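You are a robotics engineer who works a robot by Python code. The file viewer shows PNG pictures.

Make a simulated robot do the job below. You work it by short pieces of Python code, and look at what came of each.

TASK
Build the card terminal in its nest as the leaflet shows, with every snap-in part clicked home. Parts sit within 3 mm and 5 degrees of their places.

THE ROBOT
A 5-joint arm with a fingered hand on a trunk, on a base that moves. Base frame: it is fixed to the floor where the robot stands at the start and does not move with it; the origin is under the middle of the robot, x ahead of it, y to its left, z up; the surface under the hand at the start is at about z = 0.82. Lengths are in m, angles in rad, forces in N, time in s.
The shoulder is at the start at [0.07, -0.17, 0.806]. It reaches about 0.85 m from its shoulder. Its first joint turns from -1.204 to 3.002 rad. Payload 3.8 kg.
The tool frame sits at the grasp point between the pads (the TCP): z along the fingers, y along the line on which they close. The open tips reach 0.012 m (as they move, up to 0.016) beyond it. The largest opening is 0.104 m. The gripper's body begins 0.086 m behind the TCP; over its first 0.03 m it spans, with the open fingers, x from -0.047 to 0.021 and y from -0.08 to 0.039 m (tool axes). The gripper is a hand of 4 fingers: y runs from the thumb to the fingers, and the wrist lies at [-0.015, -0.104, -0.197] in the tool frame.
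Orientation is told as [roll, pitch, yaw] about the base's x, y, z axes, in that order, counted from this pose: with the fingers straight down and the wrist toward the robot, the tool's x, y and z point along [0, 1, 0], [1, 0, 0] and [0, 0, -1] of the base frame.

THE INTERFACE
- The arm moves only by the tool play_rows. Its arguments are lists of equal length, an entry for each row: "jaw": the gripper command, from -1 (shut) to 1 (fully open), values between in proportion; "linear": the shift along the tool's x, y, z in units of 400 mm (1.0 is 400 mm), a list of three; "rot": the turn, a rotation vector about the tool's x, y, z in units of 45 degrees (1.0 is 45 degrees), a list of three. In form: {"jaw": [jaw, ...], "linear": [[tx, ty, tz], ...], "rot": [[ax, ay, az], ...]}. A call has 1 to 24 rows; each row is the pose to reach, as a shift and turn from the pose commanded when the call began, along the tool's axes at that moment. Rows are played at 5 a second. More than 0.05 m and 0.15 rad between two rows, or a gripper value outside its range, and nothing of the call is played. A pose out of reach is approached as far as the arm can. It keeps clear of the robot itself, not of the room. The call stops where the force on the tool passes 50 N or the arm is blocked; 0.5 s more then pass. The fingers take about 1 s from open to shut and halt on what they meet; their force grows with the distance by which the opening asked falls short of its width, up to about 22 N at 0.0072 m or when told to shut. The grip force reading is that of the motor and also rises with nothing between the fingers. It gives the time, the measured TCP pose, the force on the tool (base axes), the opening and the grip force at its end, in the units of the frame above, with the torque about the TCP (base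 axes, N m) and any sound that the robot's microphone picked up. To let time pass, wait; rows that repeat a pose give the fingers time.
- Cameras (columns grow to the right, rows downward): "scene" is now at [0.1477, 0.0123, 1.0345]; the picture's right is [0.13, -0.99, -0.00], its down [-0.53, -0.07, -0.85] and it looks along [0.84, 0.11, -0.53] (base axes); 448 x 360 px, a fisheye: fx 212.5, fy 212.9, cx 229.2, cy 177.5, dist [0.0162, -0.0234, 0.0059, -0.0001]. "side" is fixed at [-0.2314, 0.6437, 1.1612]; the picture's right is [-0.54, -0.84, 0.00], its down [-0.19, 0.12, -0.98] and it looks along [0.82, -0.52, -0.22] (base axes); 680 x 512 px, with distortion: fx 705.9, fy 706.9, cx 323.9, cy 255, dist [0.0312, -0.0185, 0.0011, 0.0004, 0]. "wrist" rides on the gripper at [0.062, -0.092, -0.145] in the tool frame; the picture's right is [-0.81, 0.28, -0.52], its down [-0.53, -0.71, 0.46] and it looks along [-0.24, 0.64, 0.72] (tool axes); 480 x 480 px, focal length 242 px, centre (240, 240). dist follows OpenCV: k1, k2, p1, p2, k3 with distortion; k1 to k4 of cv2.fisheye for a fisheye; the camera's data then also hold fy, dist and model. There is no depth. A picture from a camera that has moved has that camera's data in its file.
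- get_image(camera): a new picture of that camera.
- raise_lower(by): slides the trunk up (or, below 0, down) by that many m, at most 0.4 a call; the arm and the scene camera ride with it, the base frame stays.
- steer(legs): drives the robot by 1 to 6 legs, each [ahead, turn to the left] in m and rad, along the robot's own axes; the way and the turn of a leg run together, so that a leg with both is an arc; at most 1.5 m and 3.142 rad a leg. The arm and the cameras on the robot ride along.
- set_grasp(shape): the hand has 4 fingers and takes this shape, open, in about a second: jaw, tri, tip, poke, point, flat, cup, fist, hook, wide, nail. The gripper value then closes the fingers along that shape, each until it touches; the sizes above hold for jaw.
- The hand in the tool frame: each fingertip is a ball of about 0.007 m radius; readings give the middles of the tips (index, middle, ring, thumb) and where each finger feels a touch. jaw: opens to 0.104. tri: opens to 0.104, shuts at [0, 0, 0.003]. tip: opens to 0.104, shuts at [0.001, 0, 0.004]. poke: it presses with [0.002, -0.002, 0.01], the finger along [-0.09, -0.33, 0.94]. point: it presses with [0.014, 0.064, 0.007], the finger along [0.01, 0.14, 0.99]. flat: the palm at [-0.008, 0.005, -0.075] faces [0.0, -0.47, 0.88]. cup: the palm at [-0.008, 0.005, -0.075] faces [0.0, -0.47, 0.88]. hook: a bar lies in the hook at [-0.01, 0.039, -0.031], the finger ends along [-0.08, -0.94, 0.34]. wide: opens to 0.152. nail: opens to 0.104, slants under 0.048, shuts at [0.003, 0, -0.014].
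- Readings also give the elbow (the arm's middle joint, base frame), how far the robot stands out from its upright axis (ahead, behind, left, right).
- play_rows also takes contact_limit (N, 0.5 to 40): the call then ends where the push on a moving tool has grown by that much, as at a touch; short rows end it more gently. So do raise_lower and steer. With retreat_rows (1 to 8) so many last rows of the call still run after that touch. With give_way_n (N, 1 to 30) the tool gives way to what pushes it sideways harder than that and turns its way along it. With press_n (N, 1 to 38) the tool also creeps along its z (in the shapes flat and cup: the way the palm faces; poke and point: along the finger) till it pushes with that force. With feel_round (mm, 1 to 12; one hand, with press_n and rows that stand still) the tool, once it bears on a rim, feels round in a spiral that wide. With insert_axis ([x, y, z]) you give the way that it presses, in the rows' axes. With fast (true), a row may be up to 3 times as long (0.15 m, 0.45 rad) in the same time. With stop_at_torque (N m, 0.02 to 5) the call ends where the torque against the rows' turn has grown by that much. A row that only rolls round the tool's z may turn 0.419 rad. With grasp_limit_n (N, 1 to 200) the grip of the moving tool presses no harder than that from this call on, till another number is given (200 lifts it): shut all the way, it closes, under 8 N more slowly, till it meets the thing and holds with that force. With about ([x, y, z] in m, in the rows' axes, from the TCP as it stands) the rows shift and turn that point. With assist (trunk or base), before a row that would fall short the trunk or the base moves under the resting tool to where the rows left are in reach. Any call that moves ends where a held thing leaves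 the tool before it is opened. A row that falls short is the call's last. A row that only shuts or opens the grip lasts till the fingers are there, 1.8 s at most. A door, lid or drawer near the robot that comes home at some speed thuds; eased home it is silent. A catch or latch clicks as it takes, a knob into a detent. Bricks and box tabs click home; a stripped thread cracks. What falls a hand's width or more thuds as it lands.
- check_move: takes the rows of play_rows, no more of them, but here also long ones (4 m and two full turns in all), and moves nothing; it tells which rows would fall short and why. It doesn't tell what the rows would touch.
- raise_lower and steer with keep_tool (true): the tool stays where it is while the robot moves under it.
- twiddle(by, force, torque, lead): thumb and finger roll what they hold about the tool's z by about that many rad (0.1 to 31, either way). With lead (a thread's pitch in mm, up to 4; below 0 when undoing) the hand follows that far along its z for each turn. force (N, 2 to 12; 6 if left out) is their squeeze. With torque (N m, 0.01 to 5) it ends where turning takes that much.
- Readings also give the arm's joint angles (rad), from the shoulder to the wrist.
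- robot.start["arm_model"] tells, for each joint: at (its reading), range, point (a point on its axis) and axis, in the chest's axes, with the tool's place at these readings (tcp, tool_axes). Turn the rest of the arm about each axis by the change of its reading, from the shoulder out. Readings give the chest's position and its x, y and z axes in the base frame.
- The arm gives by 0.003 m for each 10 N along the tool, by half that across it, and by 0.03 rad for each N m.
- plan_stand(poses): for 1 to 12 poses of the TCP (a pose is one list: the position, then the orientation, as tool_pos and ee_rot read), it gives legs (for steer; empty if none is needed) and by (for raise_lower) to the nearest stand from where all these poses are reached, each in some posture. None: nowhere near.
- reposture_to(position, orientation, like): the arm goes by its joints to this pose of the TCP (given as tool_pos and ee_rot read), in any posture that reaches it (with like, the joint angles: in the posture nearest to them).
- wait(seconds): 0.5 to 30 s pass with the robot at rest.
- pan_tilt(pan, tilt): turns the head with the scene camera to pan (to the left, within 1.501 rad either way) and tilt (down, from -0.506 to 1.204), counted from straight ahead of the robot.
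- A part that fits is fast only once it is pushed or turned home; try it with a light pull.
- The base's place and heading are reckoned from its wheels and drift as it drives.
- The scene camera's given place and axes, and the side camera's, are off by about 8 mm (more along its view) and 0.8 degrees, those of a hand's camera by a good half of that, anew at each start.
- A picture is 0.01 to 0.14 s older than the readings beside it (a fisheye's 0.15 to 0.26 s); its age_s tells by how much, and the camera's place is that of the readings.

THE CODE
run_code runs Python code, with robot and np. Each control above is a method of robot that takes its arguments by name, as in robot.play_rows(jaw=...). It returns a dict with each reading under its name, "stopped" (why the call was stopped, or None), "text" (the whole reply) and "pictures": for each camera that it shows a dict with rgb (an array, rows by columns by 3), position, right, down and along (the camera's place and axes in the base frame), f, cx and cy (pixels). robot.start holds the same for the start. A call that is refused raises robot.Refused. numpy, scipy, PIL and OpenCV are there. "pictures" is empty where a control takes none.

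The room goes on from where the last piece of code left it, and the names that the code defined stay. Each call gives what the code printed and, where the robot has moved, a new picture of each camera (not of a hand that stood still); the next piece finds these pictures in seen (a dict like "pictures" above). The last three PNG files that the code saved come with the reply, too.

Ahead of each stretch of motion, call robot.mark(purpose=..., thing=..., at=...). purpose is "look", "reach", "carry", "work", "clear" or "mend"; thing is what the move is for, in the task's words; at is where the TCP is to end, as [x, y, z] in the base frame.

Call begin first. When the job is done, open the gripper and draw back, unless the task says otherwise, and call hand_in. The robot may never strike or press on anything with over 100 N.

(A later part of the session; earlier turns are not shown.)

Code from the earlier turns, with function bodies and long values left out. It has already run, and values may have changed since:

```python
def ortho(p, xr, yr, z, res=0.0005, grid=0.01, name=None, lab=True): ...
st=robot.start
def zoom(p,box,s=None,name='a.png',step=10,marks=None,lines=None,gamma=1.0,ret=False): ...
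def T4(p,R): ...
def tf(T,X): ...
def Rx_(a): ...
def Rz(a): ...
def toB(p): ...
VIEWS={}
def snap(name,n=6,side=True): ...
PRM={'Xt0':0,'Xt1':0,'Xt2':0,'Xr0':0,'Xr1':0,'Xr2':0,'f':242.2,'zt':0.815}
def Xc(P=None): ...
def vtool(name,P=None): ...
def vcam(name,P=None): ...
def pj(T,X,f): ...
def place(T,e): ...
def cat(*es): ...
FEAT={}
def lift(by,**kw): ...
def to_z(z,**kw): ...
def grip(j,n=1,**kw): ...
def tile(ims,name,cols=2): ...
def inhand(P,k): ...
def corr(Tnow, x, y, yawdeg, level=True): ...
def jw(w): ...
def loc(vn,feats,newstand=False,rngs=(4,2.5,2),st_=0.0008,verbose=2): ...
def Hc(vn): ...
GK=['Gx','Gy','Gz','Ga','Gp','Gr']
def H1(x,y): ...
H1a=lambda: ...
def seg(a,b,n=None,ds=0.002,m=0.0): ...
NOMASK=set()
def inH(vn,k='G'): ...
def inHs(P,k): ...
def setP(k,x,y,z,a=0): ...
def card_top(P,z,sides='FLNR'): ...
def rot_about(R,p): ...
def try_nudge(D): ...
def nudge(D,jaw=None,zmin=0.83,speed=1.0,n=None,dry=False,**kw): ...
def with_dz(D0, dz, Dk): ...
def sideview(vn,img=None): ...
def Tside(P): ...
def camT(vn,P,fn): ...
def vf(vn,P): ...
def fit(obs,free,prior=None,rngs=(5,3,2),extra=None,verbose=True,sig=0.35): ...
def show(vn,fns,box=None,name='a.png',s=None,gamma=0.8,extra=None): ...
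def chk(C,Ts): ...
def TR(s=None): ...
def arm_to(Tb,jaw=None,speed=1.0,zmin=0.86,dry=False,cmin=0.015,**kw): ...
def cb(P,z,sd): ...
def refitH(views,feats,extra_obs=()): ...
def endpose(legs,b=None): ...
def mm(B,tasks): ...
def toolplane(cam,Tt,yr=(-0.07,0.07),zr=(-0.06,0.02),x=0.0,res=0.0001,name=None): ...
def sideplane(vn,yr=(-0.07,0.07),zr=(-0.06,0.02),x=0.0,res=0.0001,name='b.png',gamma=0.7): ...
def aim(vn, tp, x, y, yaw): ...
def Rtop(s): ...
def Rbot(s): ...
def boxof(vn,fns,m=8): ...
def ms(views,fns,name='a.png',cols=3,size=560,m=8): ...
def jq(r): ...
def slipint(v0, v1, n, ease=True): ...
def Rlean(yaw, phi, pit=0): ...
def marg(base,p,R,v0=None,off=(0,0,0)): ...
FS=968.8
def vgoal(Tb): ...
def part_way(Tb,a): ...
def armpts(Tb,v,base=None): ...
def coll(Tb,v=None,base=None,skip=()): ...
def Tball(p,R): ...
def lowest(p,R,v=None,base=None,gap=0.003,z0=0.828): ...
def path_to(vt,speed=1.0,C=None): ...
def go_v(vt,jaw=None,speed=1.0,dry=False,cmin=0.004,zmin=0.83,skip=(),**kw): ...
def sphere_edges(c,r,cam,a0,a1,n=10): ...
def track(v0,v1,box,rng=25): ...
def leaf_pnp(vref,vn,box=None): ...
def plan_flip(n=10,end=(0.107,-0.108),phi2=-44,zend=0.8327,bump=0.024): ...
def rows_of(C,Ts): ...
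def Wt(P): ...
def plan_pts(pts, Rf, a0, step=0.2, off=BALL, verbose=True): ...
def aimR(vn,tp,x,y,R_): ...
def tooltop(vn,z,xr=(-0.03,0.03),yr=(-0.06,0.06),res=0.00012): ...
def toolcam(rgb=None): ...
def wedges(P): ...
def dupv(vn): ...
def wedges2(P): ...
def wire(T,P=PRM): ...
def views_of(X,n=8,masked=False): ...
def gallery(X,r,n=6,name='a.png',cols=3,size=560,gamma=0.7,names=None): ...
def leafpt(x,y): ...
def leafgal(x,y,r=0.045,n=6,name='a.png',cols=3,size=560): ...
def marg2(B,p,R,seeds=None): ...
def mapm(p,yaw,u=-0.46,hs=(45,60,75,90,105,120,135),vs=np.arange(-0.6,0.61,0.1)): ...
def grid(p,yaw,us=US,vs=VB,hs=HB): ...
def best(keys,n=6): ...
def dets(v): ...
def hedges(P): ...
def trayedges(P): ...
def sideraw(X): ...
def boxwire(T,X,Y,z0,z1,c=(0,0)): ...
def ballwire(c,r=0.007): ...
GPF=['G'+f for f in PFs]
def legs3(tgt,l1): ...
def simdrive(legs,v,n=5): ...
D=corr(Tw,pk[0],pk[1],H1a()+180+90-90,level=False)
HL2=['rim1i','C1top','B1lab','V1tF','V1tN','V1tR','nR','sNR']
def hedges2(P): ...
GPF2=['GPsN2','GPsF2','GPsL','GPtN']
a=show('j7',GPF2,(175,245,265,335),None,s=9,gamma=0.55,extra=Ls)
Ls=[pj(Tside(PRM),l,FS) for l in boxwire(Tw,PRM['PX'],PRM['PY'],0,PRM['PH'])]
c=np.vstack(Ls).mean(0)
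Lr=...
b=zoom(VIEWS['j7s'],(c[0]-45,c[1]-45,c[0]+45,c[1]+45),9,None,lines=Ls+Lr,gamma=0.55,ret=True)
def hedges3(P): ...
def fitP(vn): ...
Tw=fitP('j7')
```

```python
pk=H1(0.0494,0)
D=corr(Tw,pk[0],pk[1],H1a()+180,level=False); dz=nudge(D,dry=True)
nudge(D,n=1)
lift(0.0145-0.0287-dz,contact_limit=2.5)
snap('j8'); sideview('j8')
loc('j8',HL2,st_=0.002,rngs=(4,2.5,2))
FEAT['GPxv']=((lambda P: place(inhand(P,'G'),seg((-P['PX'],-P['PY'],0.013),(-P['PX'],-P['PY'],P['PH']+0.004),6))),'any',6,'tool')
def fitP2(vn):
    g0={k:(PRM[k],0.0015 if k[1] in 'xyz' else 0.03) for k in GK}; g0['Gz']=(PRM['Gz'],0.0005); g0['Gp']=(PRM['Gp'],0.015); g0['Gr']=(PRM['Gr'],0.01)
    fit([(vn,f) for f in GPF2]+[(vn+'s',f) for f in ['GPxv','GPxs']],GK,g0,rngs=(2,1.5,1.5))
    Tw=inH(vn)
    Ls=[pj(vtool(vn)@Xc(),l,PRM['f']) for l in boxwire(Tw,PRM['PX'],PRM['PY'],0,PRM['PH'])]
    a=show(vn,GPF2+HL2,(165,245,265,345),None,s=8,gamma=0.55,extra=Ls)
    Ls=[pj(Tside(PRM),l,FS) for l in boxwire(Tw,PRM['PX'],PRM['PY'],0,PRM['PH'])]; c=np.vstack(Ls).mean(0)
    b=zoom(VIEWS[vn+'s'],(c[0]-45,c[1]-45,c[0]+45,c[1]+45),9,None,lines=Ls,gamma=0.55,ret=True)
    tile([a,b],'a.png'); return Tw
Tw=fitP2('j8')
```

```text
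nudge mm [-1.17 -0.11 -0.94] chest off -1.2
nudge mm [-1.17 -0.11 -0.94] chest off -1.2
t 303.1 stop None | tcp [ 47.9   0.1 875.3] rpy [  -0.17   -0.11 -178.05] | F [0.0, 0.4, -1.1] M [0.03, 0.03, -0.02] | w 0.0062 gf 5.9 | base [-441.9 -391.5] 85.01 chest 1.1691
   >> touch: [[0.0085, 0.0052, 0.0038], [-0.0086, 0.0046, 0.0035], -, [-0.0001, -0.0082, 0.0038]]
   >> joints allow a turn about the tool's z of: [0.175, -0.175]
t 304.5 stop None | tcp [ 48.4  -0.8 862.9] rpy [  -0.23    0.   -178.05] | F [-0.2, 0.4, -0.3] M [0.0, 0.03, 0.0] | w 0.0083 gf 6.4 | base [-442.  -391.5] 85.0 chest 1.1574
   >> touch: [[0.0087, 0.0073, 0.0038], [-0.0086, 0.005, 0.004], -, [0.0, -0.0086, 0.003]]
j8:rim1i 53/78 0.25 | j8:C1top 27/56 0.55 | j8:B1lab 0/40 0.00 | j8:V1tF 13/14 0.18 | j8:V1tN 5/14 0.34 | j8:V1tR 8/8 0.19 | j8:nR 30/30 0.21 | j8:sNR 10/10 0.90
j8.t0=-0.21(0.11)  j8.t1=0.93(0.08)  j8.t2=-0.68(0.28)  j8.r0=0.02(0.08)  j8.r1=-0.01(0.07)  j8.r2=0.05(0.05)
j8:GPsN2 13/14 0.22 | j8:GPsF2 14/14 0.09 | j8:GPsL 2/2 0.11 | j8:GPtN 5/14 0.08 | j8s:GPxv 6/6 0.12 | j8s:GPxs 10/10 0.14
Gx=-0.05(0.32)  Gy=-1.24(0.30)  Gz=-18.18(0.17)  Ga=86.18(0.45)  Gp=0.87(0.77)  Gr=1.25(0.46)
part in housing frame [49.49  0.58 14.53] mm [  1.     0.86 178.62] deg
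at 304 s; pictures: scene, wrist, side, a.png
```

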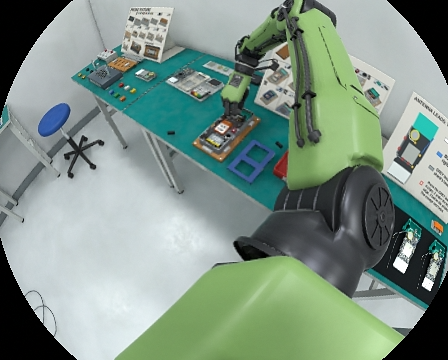

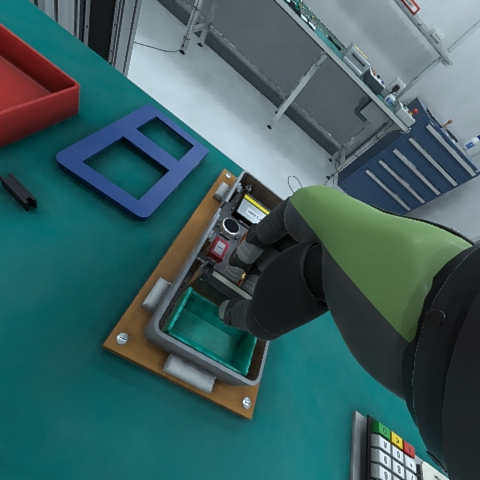

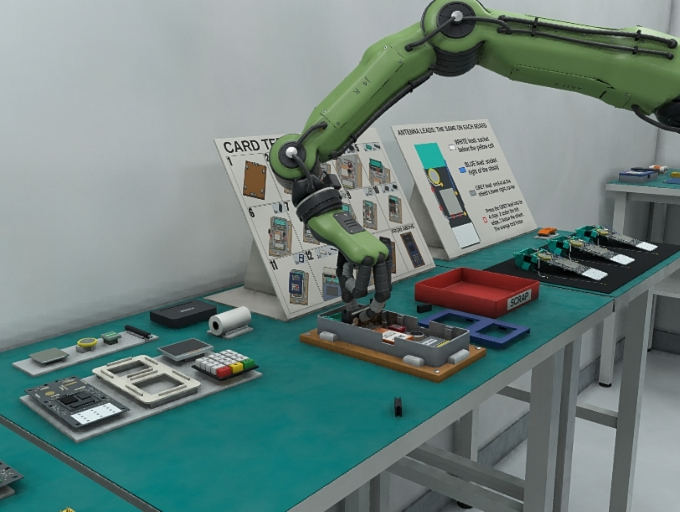

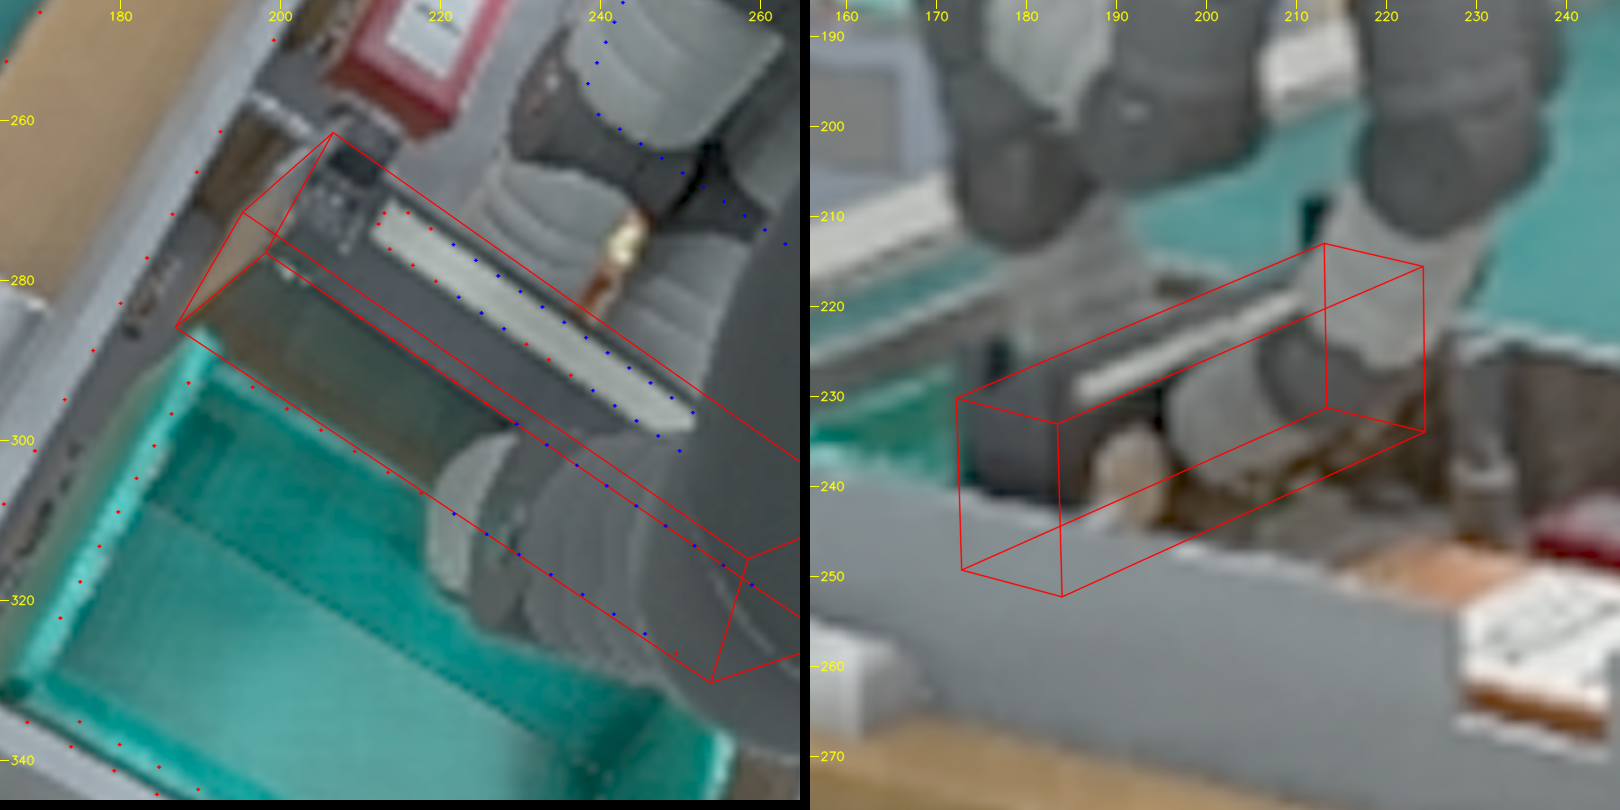

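```python
D=corr(Tw,pk[0],pk[1],H1a()+180,level=False); dz=nudge(D,dry=True); assert dz>-0.005
nudge(D,n=1,contact_limit=2)
if not st['stopped']: lift(-0.005,contact_limit=1.5)
snap('j9'); sideview('j9')
loc('j9',HL2,st_=0.002,rngs=(4,2.5,2))
FEAT['GPxv']=((lambda P: place(inhand(P,'G'),seg((-P['PX'],-P['PY'],0.017),(-P['PX'],-P['PY'],P['PH']+0.004),5))),'any',6,'tool')
Tw=fitP2('j9')
```

```text
nudge mm [-0.07 -0.61 -1.42] chest off -0.7
nudge mm [-0.07 -0.61 -1.42] chest off -0.7
t 305.1 stop None | tcp [ 48.6  -0.9 859.9] rpy [  -0.23    0.11 -176.67] | F [-0.1, 0.0, -0.8] M [0.0, -0.03, 0.03] | w 0.0083 gf 6.5 | base [-442.  -391.5] 85.0 chest 1.1574
   >> touch: [[0.0078, 0.007, 0.0044], [-0.0089, 0.0059, 0.0041], -, [-0.0006, -0.0079, 0.0026]]
   >> joints allow a turn about the tool's z of: [0.175, 0.0]
t 306.1 stop the force on the tool changed by as much as was asked; the commanded pose is now the measured one | tcp [ 47.7  -1.1 860.4] rpy [  -0.29   -0.11 -176.67] | F [0.1, 0.3, 1.2] M [0.02, -0.02, -0.03] | w 0.0084 gf 5.9 | base [-441.9 -391.7] 85.02 chest 1.154
   >> touch: [[0.0084, 0.0065, 0.0045], [-0.0089, 0.0062, 0.0038], -, [-0.0014, -0.0077, 0.0035]]
   >> stopped: the force on the tool changed by as much as was asked; the commanded pose is now the measured one
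j9:rim1i 52/78 0.25 | j9:C1top 25/56 0.63 | j9:B1lab 0/40 0.00 | j9:V1tF 14/14 0.21 | j9:V1tN 6/14 0.38 | j9:V1tR 8/8 0.35 | j9:nR 30/30 0.13 | j9:sNR 10/10 0.65
j9.t0=0.40(0.12)  j9.t1=1.00(0.08)  j9.t2=-1.33(0.26)  j9.r0=0.00(0.08)  j9.r1=-0.01(0.07)  j9.r2=-0.01(0.05)
j9:GPsN2 13/14 0.18 | j9:GPsF2 14/14 0.09 | j9:GPsL 2/2 0.19 | j9:GPtN 5/14 0.07 | j9s:GPxv 5/5 0.18 | j9s:GPxs 10/10 0.06
Gx=0.16(0.34)  Gy=-1.20(0.30)  Gz=-18.28(0.17)  Ga=86.61(0.46)  Gp=1.00(0.78)  Gr=1.13(0.46)
part in housing frame [49.27  0.63 11.28] mm [   0.85    0.88 -179.64] deg
at 306 s; pictures: scene, wrist, side, a.png
```

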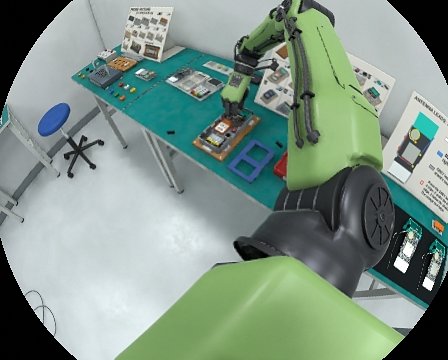

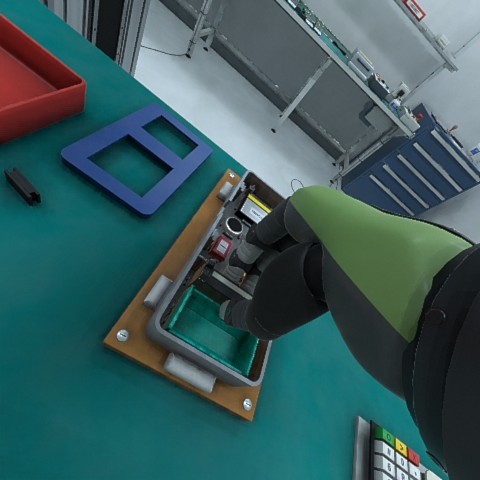

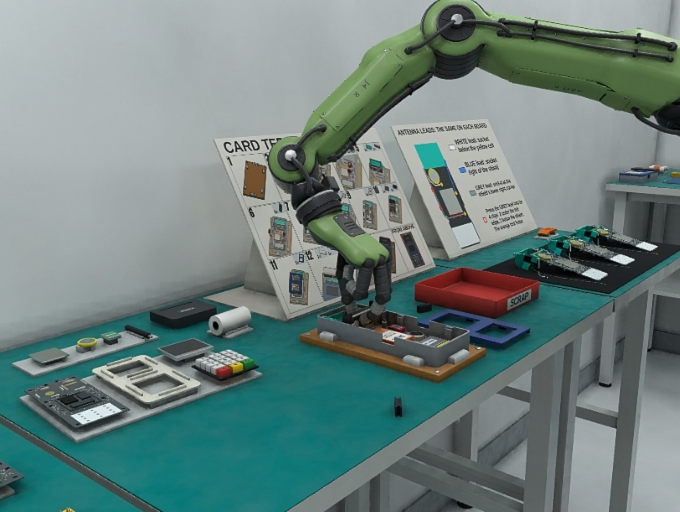

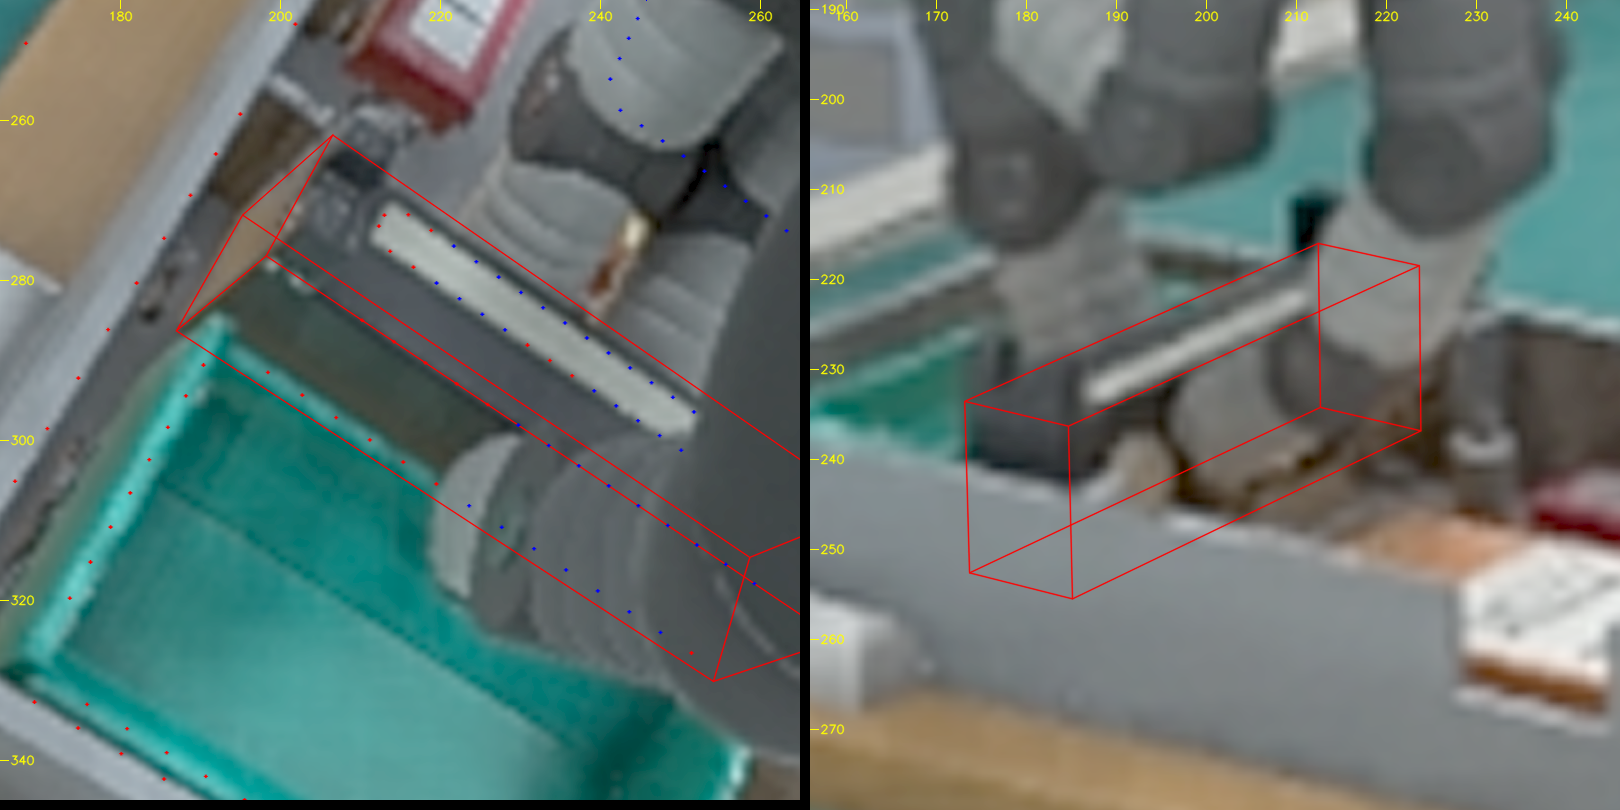

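```python
D=T4([0.0001,-0.0007,0],np.eye(3)); dz=nudge(D,dry=True)
D=with_dz(D,0.0,lambda a: rot_about(Rx_(a),Tw[:3,3]+[0,0,0.002])) if abs(dz)>0.0012 else D
nudge(D,n=1)
grip(jw(0.024))
snap('j10'); sideview('j10')
loc('j10',HL2,st_=0.002,rngs=(4,2.5,2))
setP('P1',0.0494,0,0.0035,180)
for k in hedges2(PRM):
    FEAT['P1'+k]=((lambda P,k=k: place(inHs(P,'P1'),hedges2(P)[k])),(0.4,0.3,0.3),10); NOMASK.add('P1'+k)
Tp=inHs(PRM,'P1')
def both(vn,Ws,feats=(),box=(165,235,275,345),name='a.png',h=45):
    a=show(vn,list(feats) or ['rim1i'],box,None,s=800/(box[2]-box[0]),gamma=0.6,extra=[pj(vtool(vn)@Xc(),l,PRM['f']) for l in Ws])
    Ls=[pj(Tside(PRM),l,FS) for l in Ws]; c=np.vstack(Ls).mean(0)
    b=zoom(VIEWS[vn+'s'],(c[0]-h,c[1]-h,c[0]+h,c[1]+h),400/h,None,lines=Ls,gamma=0.6,ret=True); tile([a,b],name)
both('j10',boxwire(Tp,PRM['PX'],PRM['PY'],0,PRM['PH']),['P1sN2','P1sF2'])
```

```text
nudge mm [ 0.1  -0.7  -1.17] chest off 3.6
nudge mm [ 0.1  -0.7  -1.17] chest off 3.6
t 306.6 stop None | tcp [ 48.4  -0.8 859.8] rpy [  -0.29   -0.   -176.67] | F [0.4, -0.5, 3.2] M [0.02, -0.04, -0.02] | w 0.0084 gf 5.7 | base [-441.8 -391.9] 85.04 chest 1.1541
   >> touch: [[0.0082, 0.007, 0.0042], [-0.0095, 0.0056, 0.0039], -, [-0.0014, -0.0105, 0.0053]]
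   >> joints allow a turn about the tool's z of: [0.175, 0.0]
t 307.9 stop None | tcp [ 47.7  -1.4 857.8] rpy [  -0.17   -0.11 -176.67] | F [0.3, -0.7, -1.1] M [0.0, 0.01, -0.01] | w 0.0241 gf 0.0 | base [-441.7 -392. ] 85.04 chest 1.154
   >> mean force: [-0.11, 0.06, 1.54]
   >> joints allow a turn about the tool's z of: [0.175, 0.0]
   tips [[0.0072, 0.0175, 0.0041], [-0.0092, 0.0196, 0.004], [-0.0252, -0.0069, -0.056], [0.0001, -0.0199, 0.0035]]
j10:rim1i 51/78 0.27 | j10:C1top 24/56 0.61 | j10:B1lab 0/40 0.00 | j10:V1tF 13/14 0.21 | j10:V1tN 5/14 0.46 | j10:V1tR 8/8 0.14 | j10:nR 30/30 0.18 | j10:sNR 10/10 0.88
j10.t0=-0.70(0.12)  j10.t1=0.54(0.08)  j10.t2=-0.33(0.28)  j10.r0=0.02(0.08)  j10.r1=-0.00(0.07)  j10.r2=-0.01(0.05)
at 308 s; pictures: scene, wrist, side, a.png
```

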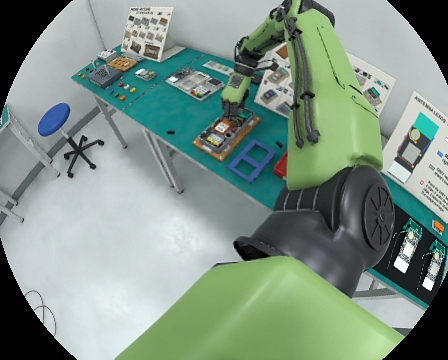

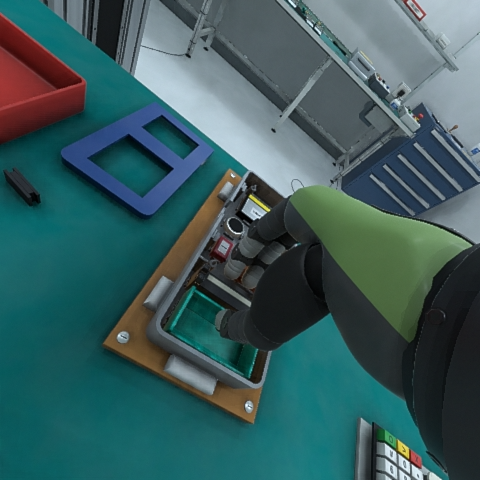

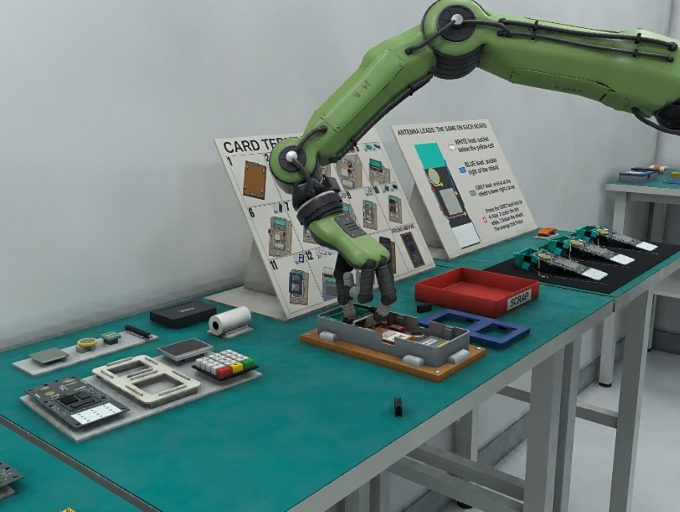

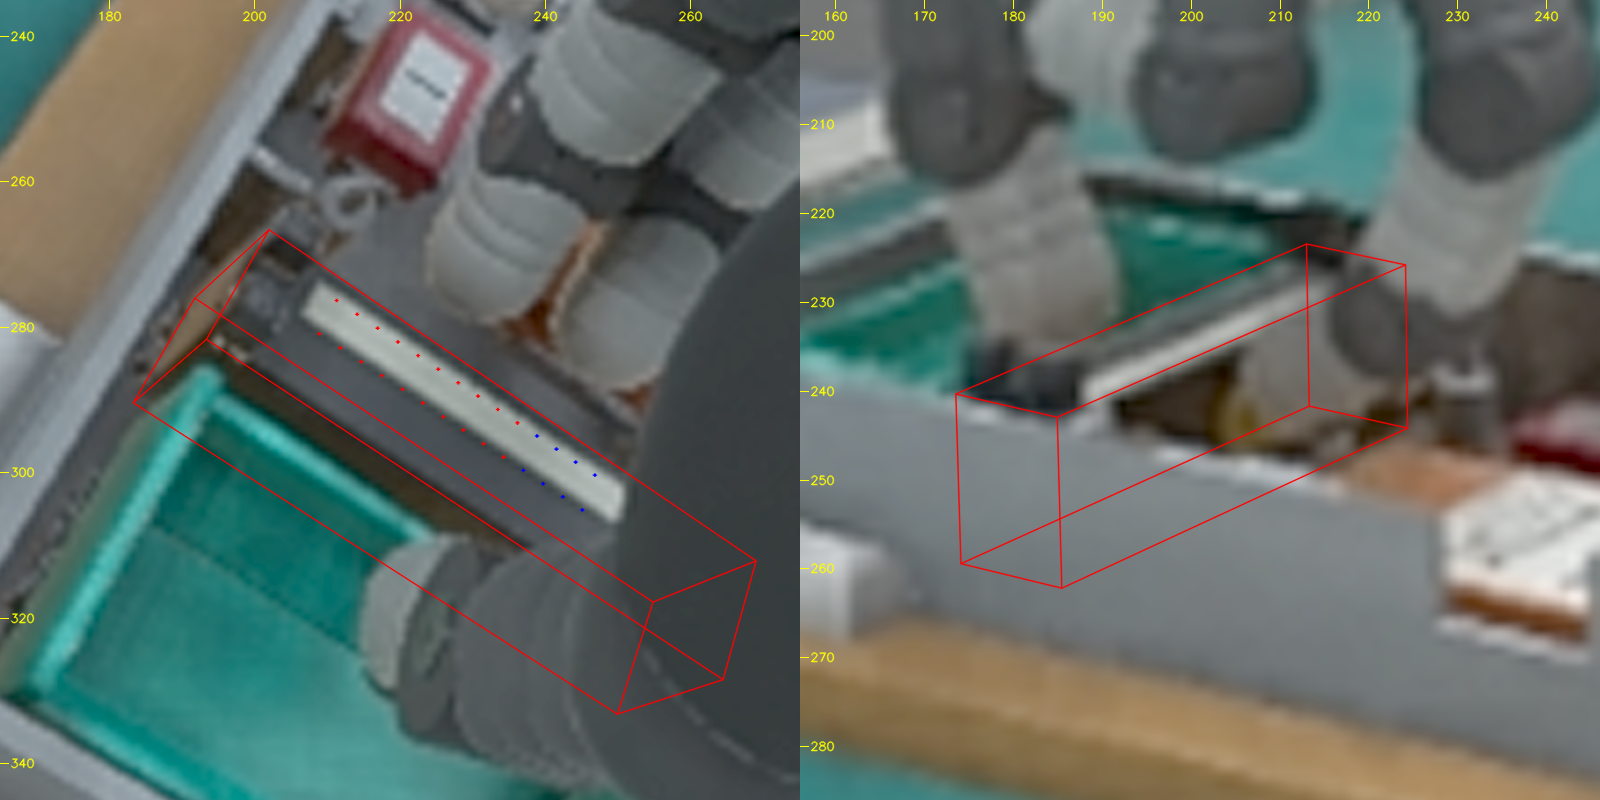

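```python
FEAT['P1xs']=((lambda P: place(inHs(P,'P1'),seg(((P['Ps0']+P['Ps1'])/2,-0.022,P['PH']),((P['Ps0']+P['Ps1'])/2,0.020,P['PH']),14))),'ridge',10)
FEAT['P1sN3']=((lambda P: place(inHs(P,'P1'),seg((P['Ps0'],0.023,P['PH']),(P['Ps0'],-0.018,P['PH']),16))),(0.4,0.3,0.3),10)
FEAT['P1sF3']=((lambda P: place(inHs(P,'P1'),seg((P['Ps1'],-0.016,P['PH']),(P['Ps1'],0.023,P['PH']),16))),(0.4,0.3,0.3),10)
NOMASK.update(['P1sN3','P1sF3'])
K1=['P1x','P1y','P1z','P1a','P1r']
PRM['P1x']=0.0485
fit([('j10',f) for f in ['P1sN3','P1sF3','P1sL']]+[('j10s','P1xs')],K1,{'P1y':(0,0.002)},rngs=(2.5,1.5))
both('j10',boxwire(inHs(PRM,'P1'),PRM['PX'],PRM['PY'],0,PRM['PH']),['P1sN3','P1sF3','P1sL'])
```

```text
j10:P1sN3 15/16 0.07 | j10:P1sF3 16/16 0.18 | j10:P1sL 2/2 0.03 | j10s:P1xs 14/14 0.07
P1x=48.19(0.11)  P1y=-0.32(0.41)  P1z=2.89(0.14)  P1a=180.15(0.51)  P1r=0.01(0.63)
at 308 s; pictures: a.png
```

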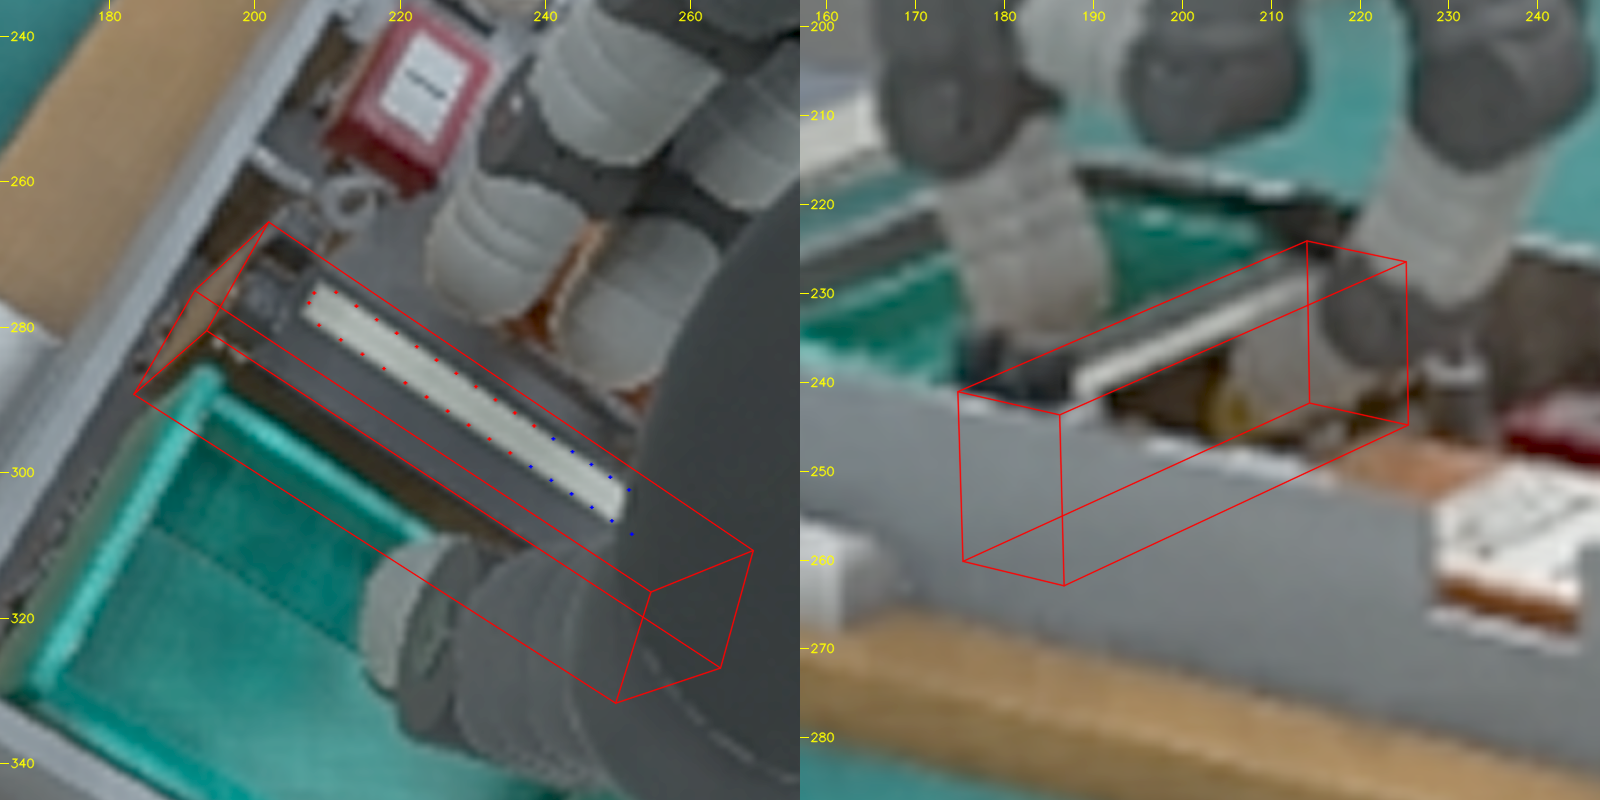

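```python
robot.mark(purpose='work',thing='printer head',at=toB([0.048,0,0.863]).tolist())
lift(0.011)
grip(-1,grasp_limit_n=14)
r=lift(-0.012,contact_limit=12)
```

```text
t 308.7 stop None | tcp [ 48.3  -3.  868.6] rpy [  -0.29   -0.11 -176.67] | F [0.5, 0.1, -0.2] M [-0.04, -0.01, 0.01] | w 0.024 gf 0.0 | base [-441.5 -392.2] 85.05 chest 1.1656
t 310.2 stop None | tcp [ 48.5  -2.7 868.7] rpy [  -0.29   -0.11 -176.67] | F [-0.1, 0.5, -0.6] M [0.03, 0.0, 0.0] | w 0.0002 gf 14.0 | base [-441.4 -392.4] 85.06 chest 1.1655
   >> mean force: [-0.16, -0.22, 0.06]
   >> joints allow a turn about the tool's z of: [0.175, 0.0]
   tips [[0.008, 0.0031, 0.0046], [-0.0083, 0.0031, 0.0028], [-0.0242, -0.0077, -0.057], [-0.0005, -0.0049, 0.0024]]
t 311.6 stop the force on the tool changed by as much as was asked; the commanded pose is now the measured one | tcp [ 47.1  -1.9 864. ] rpy [  -0.11   -0.29 -176.67] | F [-0.1, -0.1, 2.3] M [-0.02, 0.01, -0.03] | w 0.0002 gf 14.6 | base [-441.5 -392.4] 85.06 chest 1.1565
   >> heard: snap
   >> stopped: the force on the tool changed by as much as was asked; the commanded pose is now the measured one
at 312 s; pictures: scene, wrist, side
```

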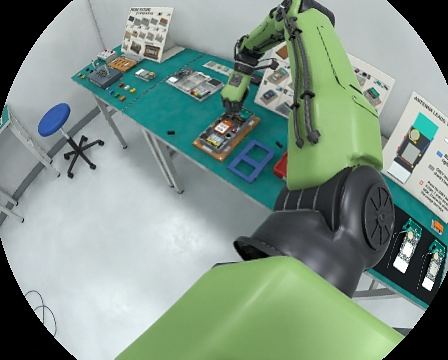

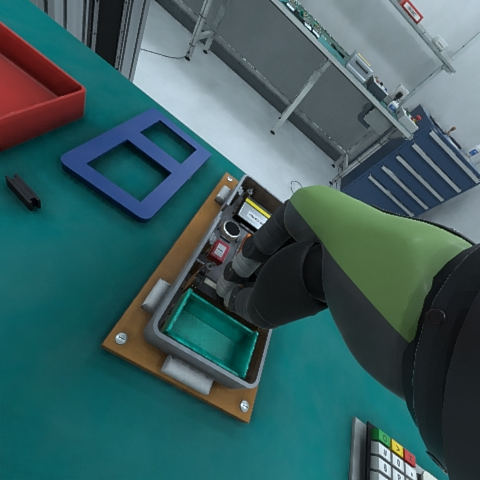

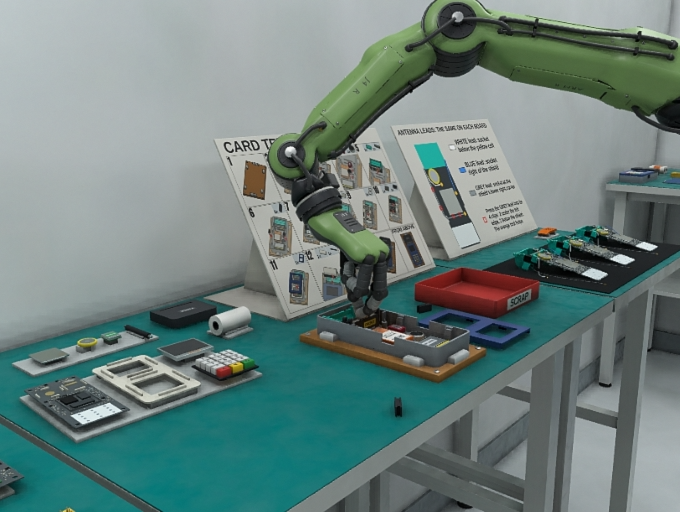

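```python
snap('j11'); sideview('j11')
gallery([0.051,-0.166,0.826],0.02,n=9,gamma=0.5,name='a.png',size=520)
gallery([-0.023,-0.041,0.851],0.025,n=9,gamma=0.7,name='b.png',size=520)
```

```text
(0.113, 'f3', array([191.,  62.]), array([ 66., 109., -64.]))
(0.117, 'f2', array([156.,  60.]), array([ 64., 110., -81.]))
(0.117, 'f4', array([194.,  79.]), array([ 72., 105., -64.]))
(0.128, 'f6', array([346., 416.]), array([  33.,   -4., -164.]))
(0.129, 'f5', array([310., 401.]), array([  33.,   11., -156.]))
(0.131, 'b3', array([100., 326.]), array([   6.,   31., -155.]))
(0.132, 'b4', array([ 99., 326.]), array([   6.,   31., -157.]))
(0.132, 'f1', array([84., 76.]), array([  64.,  109., -128.]))
(0.135, 'f7', array([316., 401.]), array([  35.,   11., -163.]))
(0.129, 'i7', array([267., 456.]), array([  24., -108., -134.]))
(0.134, 'i6', array([263., 452.]), array([  22., -111., -139.]))
(0.148, 'b3', array([34., 92.]), array([ -68.,  156., -130.]))
(0.149, 'b4', array([34., 92.]), array([ -68.,  156., -132.]))
(0.154, 'i5', array([240., 450.]), array([  13., -116., -168.]))
(0.157, 'i8', array([222., 454.]), array([  24., -108., -178.]))
(0.169, 'e10', array([242., 347.]), array([  57.,  -83., -155.]))
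(0.171, 'b2', array([ 38., 130.]), array([ -67.,  157., -161.]))
(0.171, 'b5', array([ 39., 132.]), array([ -68.,  157., -162.]))
at 312 s; pictures: a.png, b.png
```

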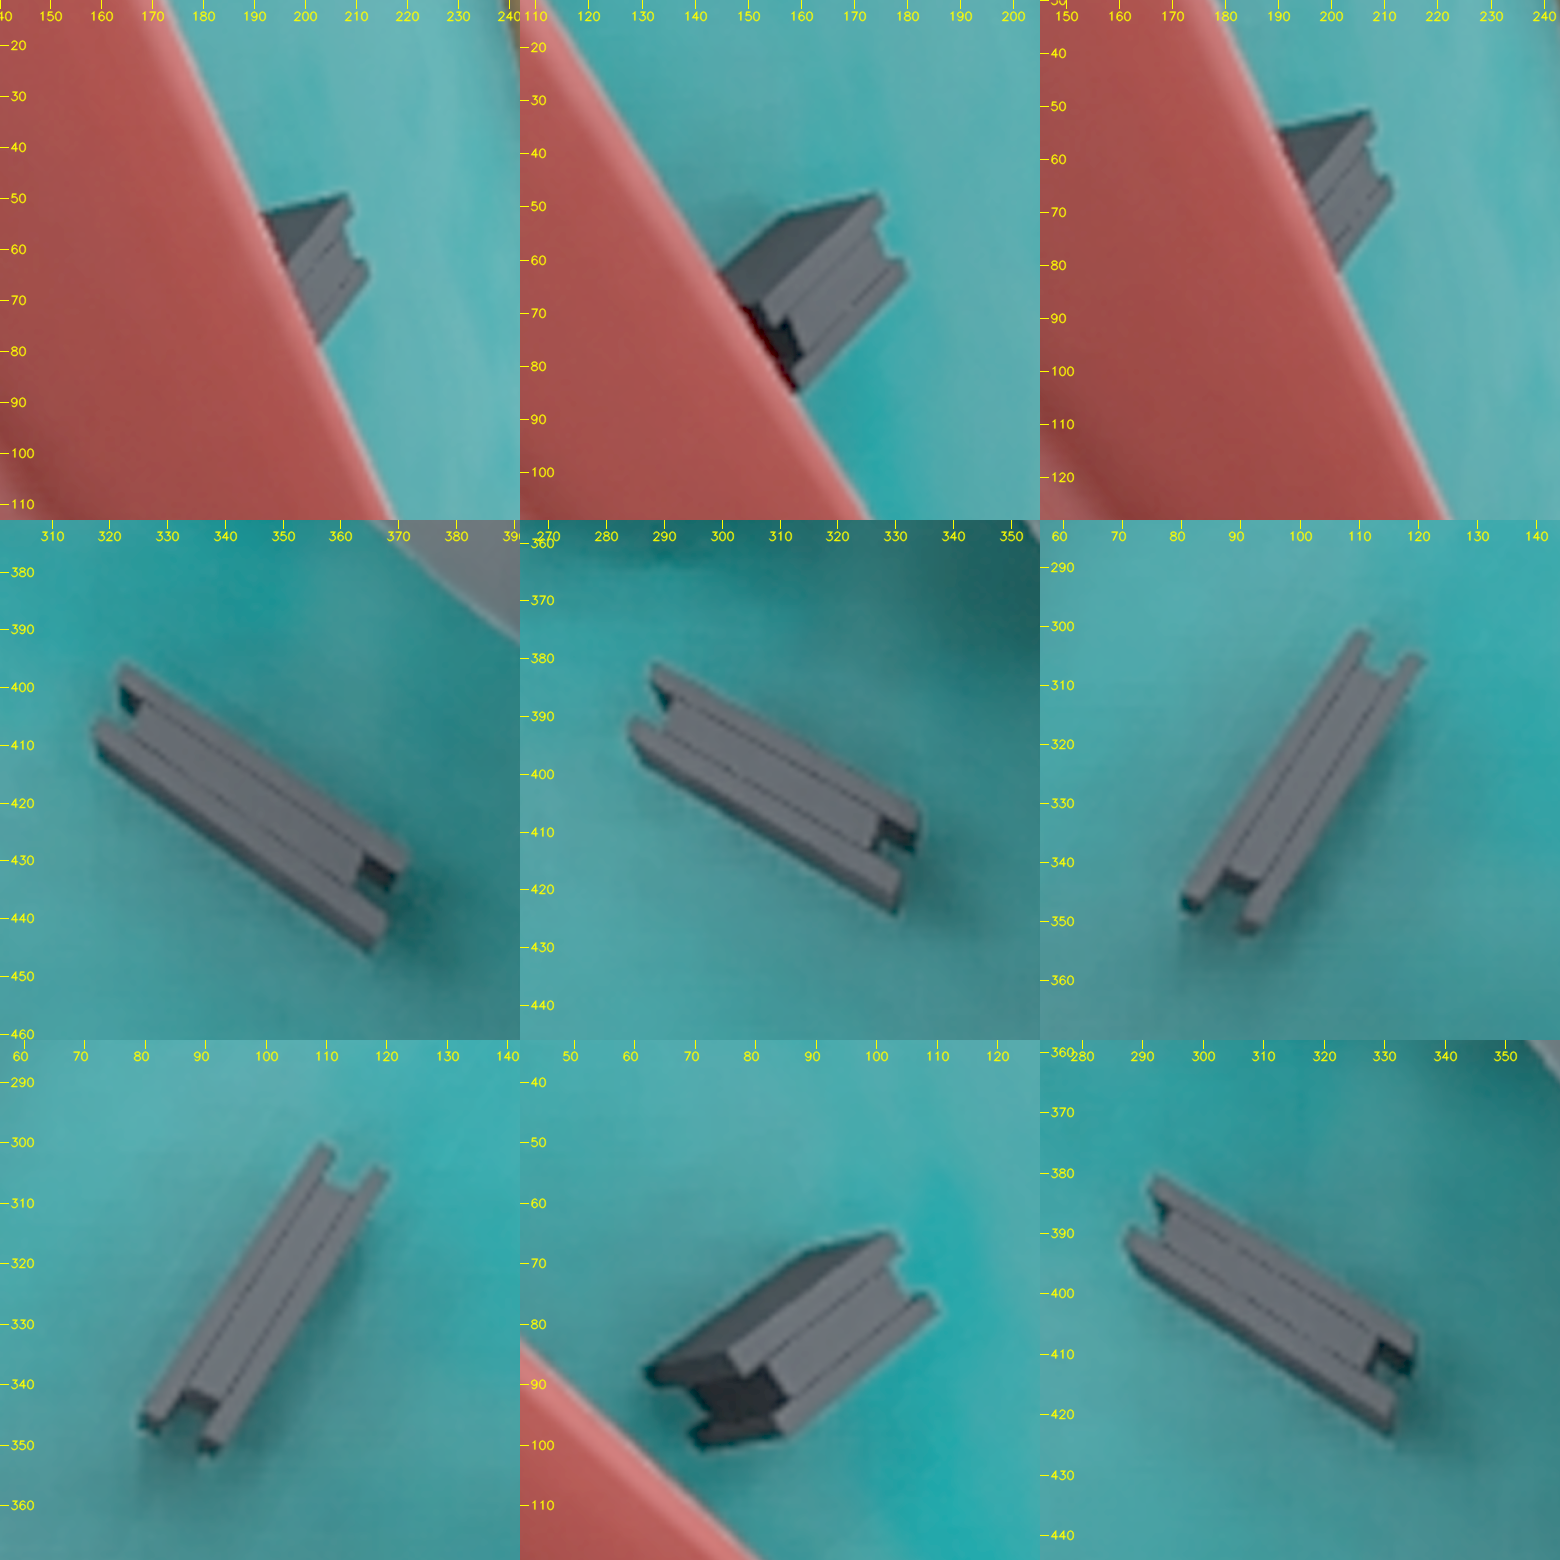

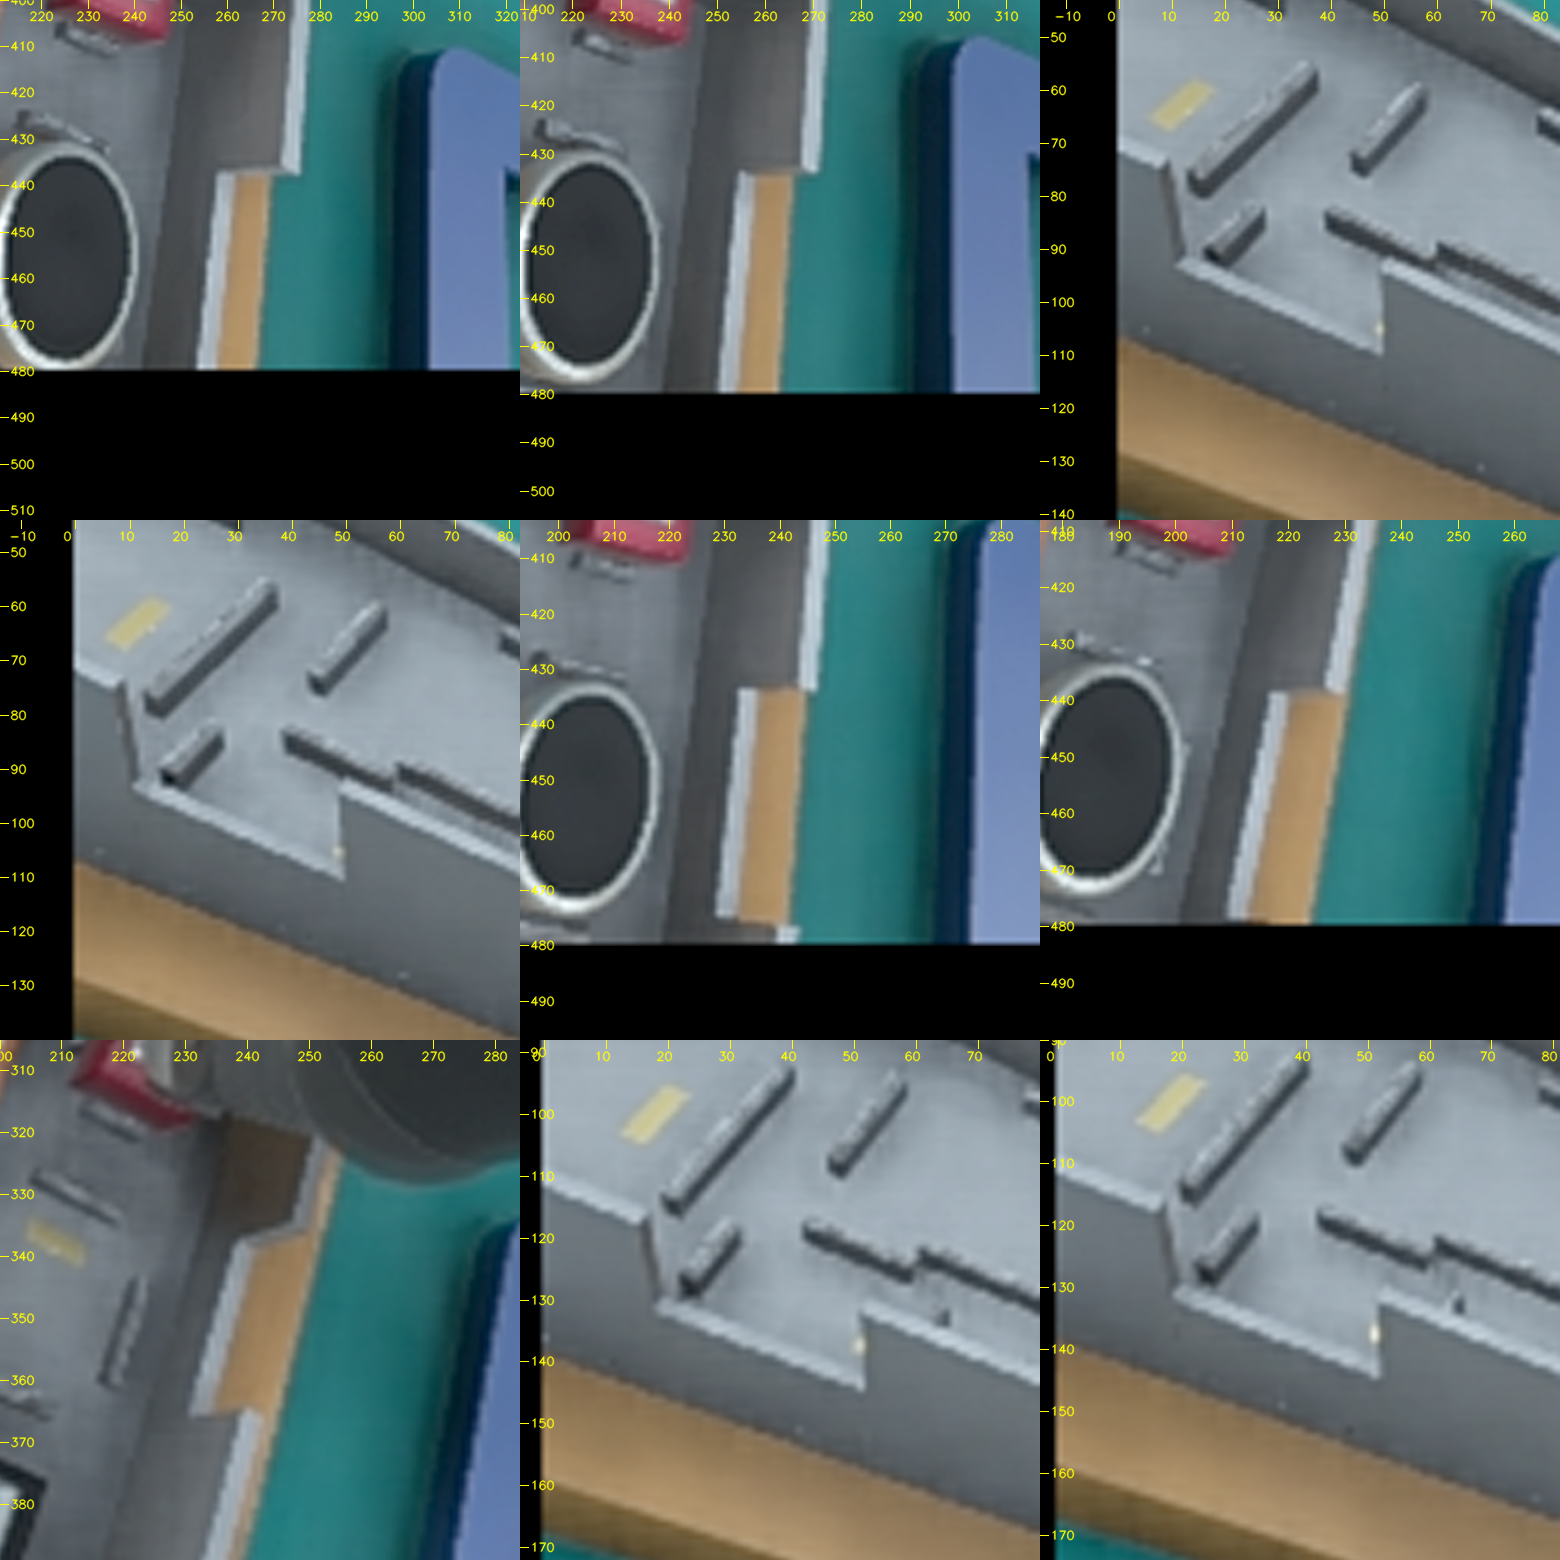

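```python
setP('Q',0.051,-0.166,0.8195,75)
PRM.update({'QL':0.0125,'QW':0.0034,'QH':0.011,'QS':0.0016,'QB':0.0095})
def keywire(T,P=PRM):
    L,W,H,S,B=[P[k] for k in ('QL','QW','QH','QS','QB')]
    o=[(L,W),(-L,W),(-L,S),(-B,S),(-B,-S),(-L,-S),(-L,-W),(L,-W),(L,-S),(B,-S),(B,S),(L,S),(L,W)]
    return [tf(T,np.array([(x,y,H) for x,y in o])),tf(T,np.array([(L,W,0),(-L,W,0),(-L,-W,0),(L,-W,0),(L,W,0)]))]+[tf(T,np.array([(x,y,0),(x,y,H)])) for x in (L,-L) for y in (W,-W)]
ims=[ortho(vcam(v),(0.035,0.067),(-0.184,-0.148),0.8195+0.011,0.00005,0.005) for v in ['b3','f5','f1','j10']]
ims=[(255*(i/255.)**0.6).astype(np.uint8) for i in ims]
tile(ims,'a.png',2)
ims=[ortho(Hc(v),(-0.04,-0.006),(-0.052,-0.03),0.026,0.00005,0.002) for v in ['i5','e10','b3','b2']]
tile(ims,'b.png',4)
```

```text
at 312 s; pictures: a.png, b.png
```

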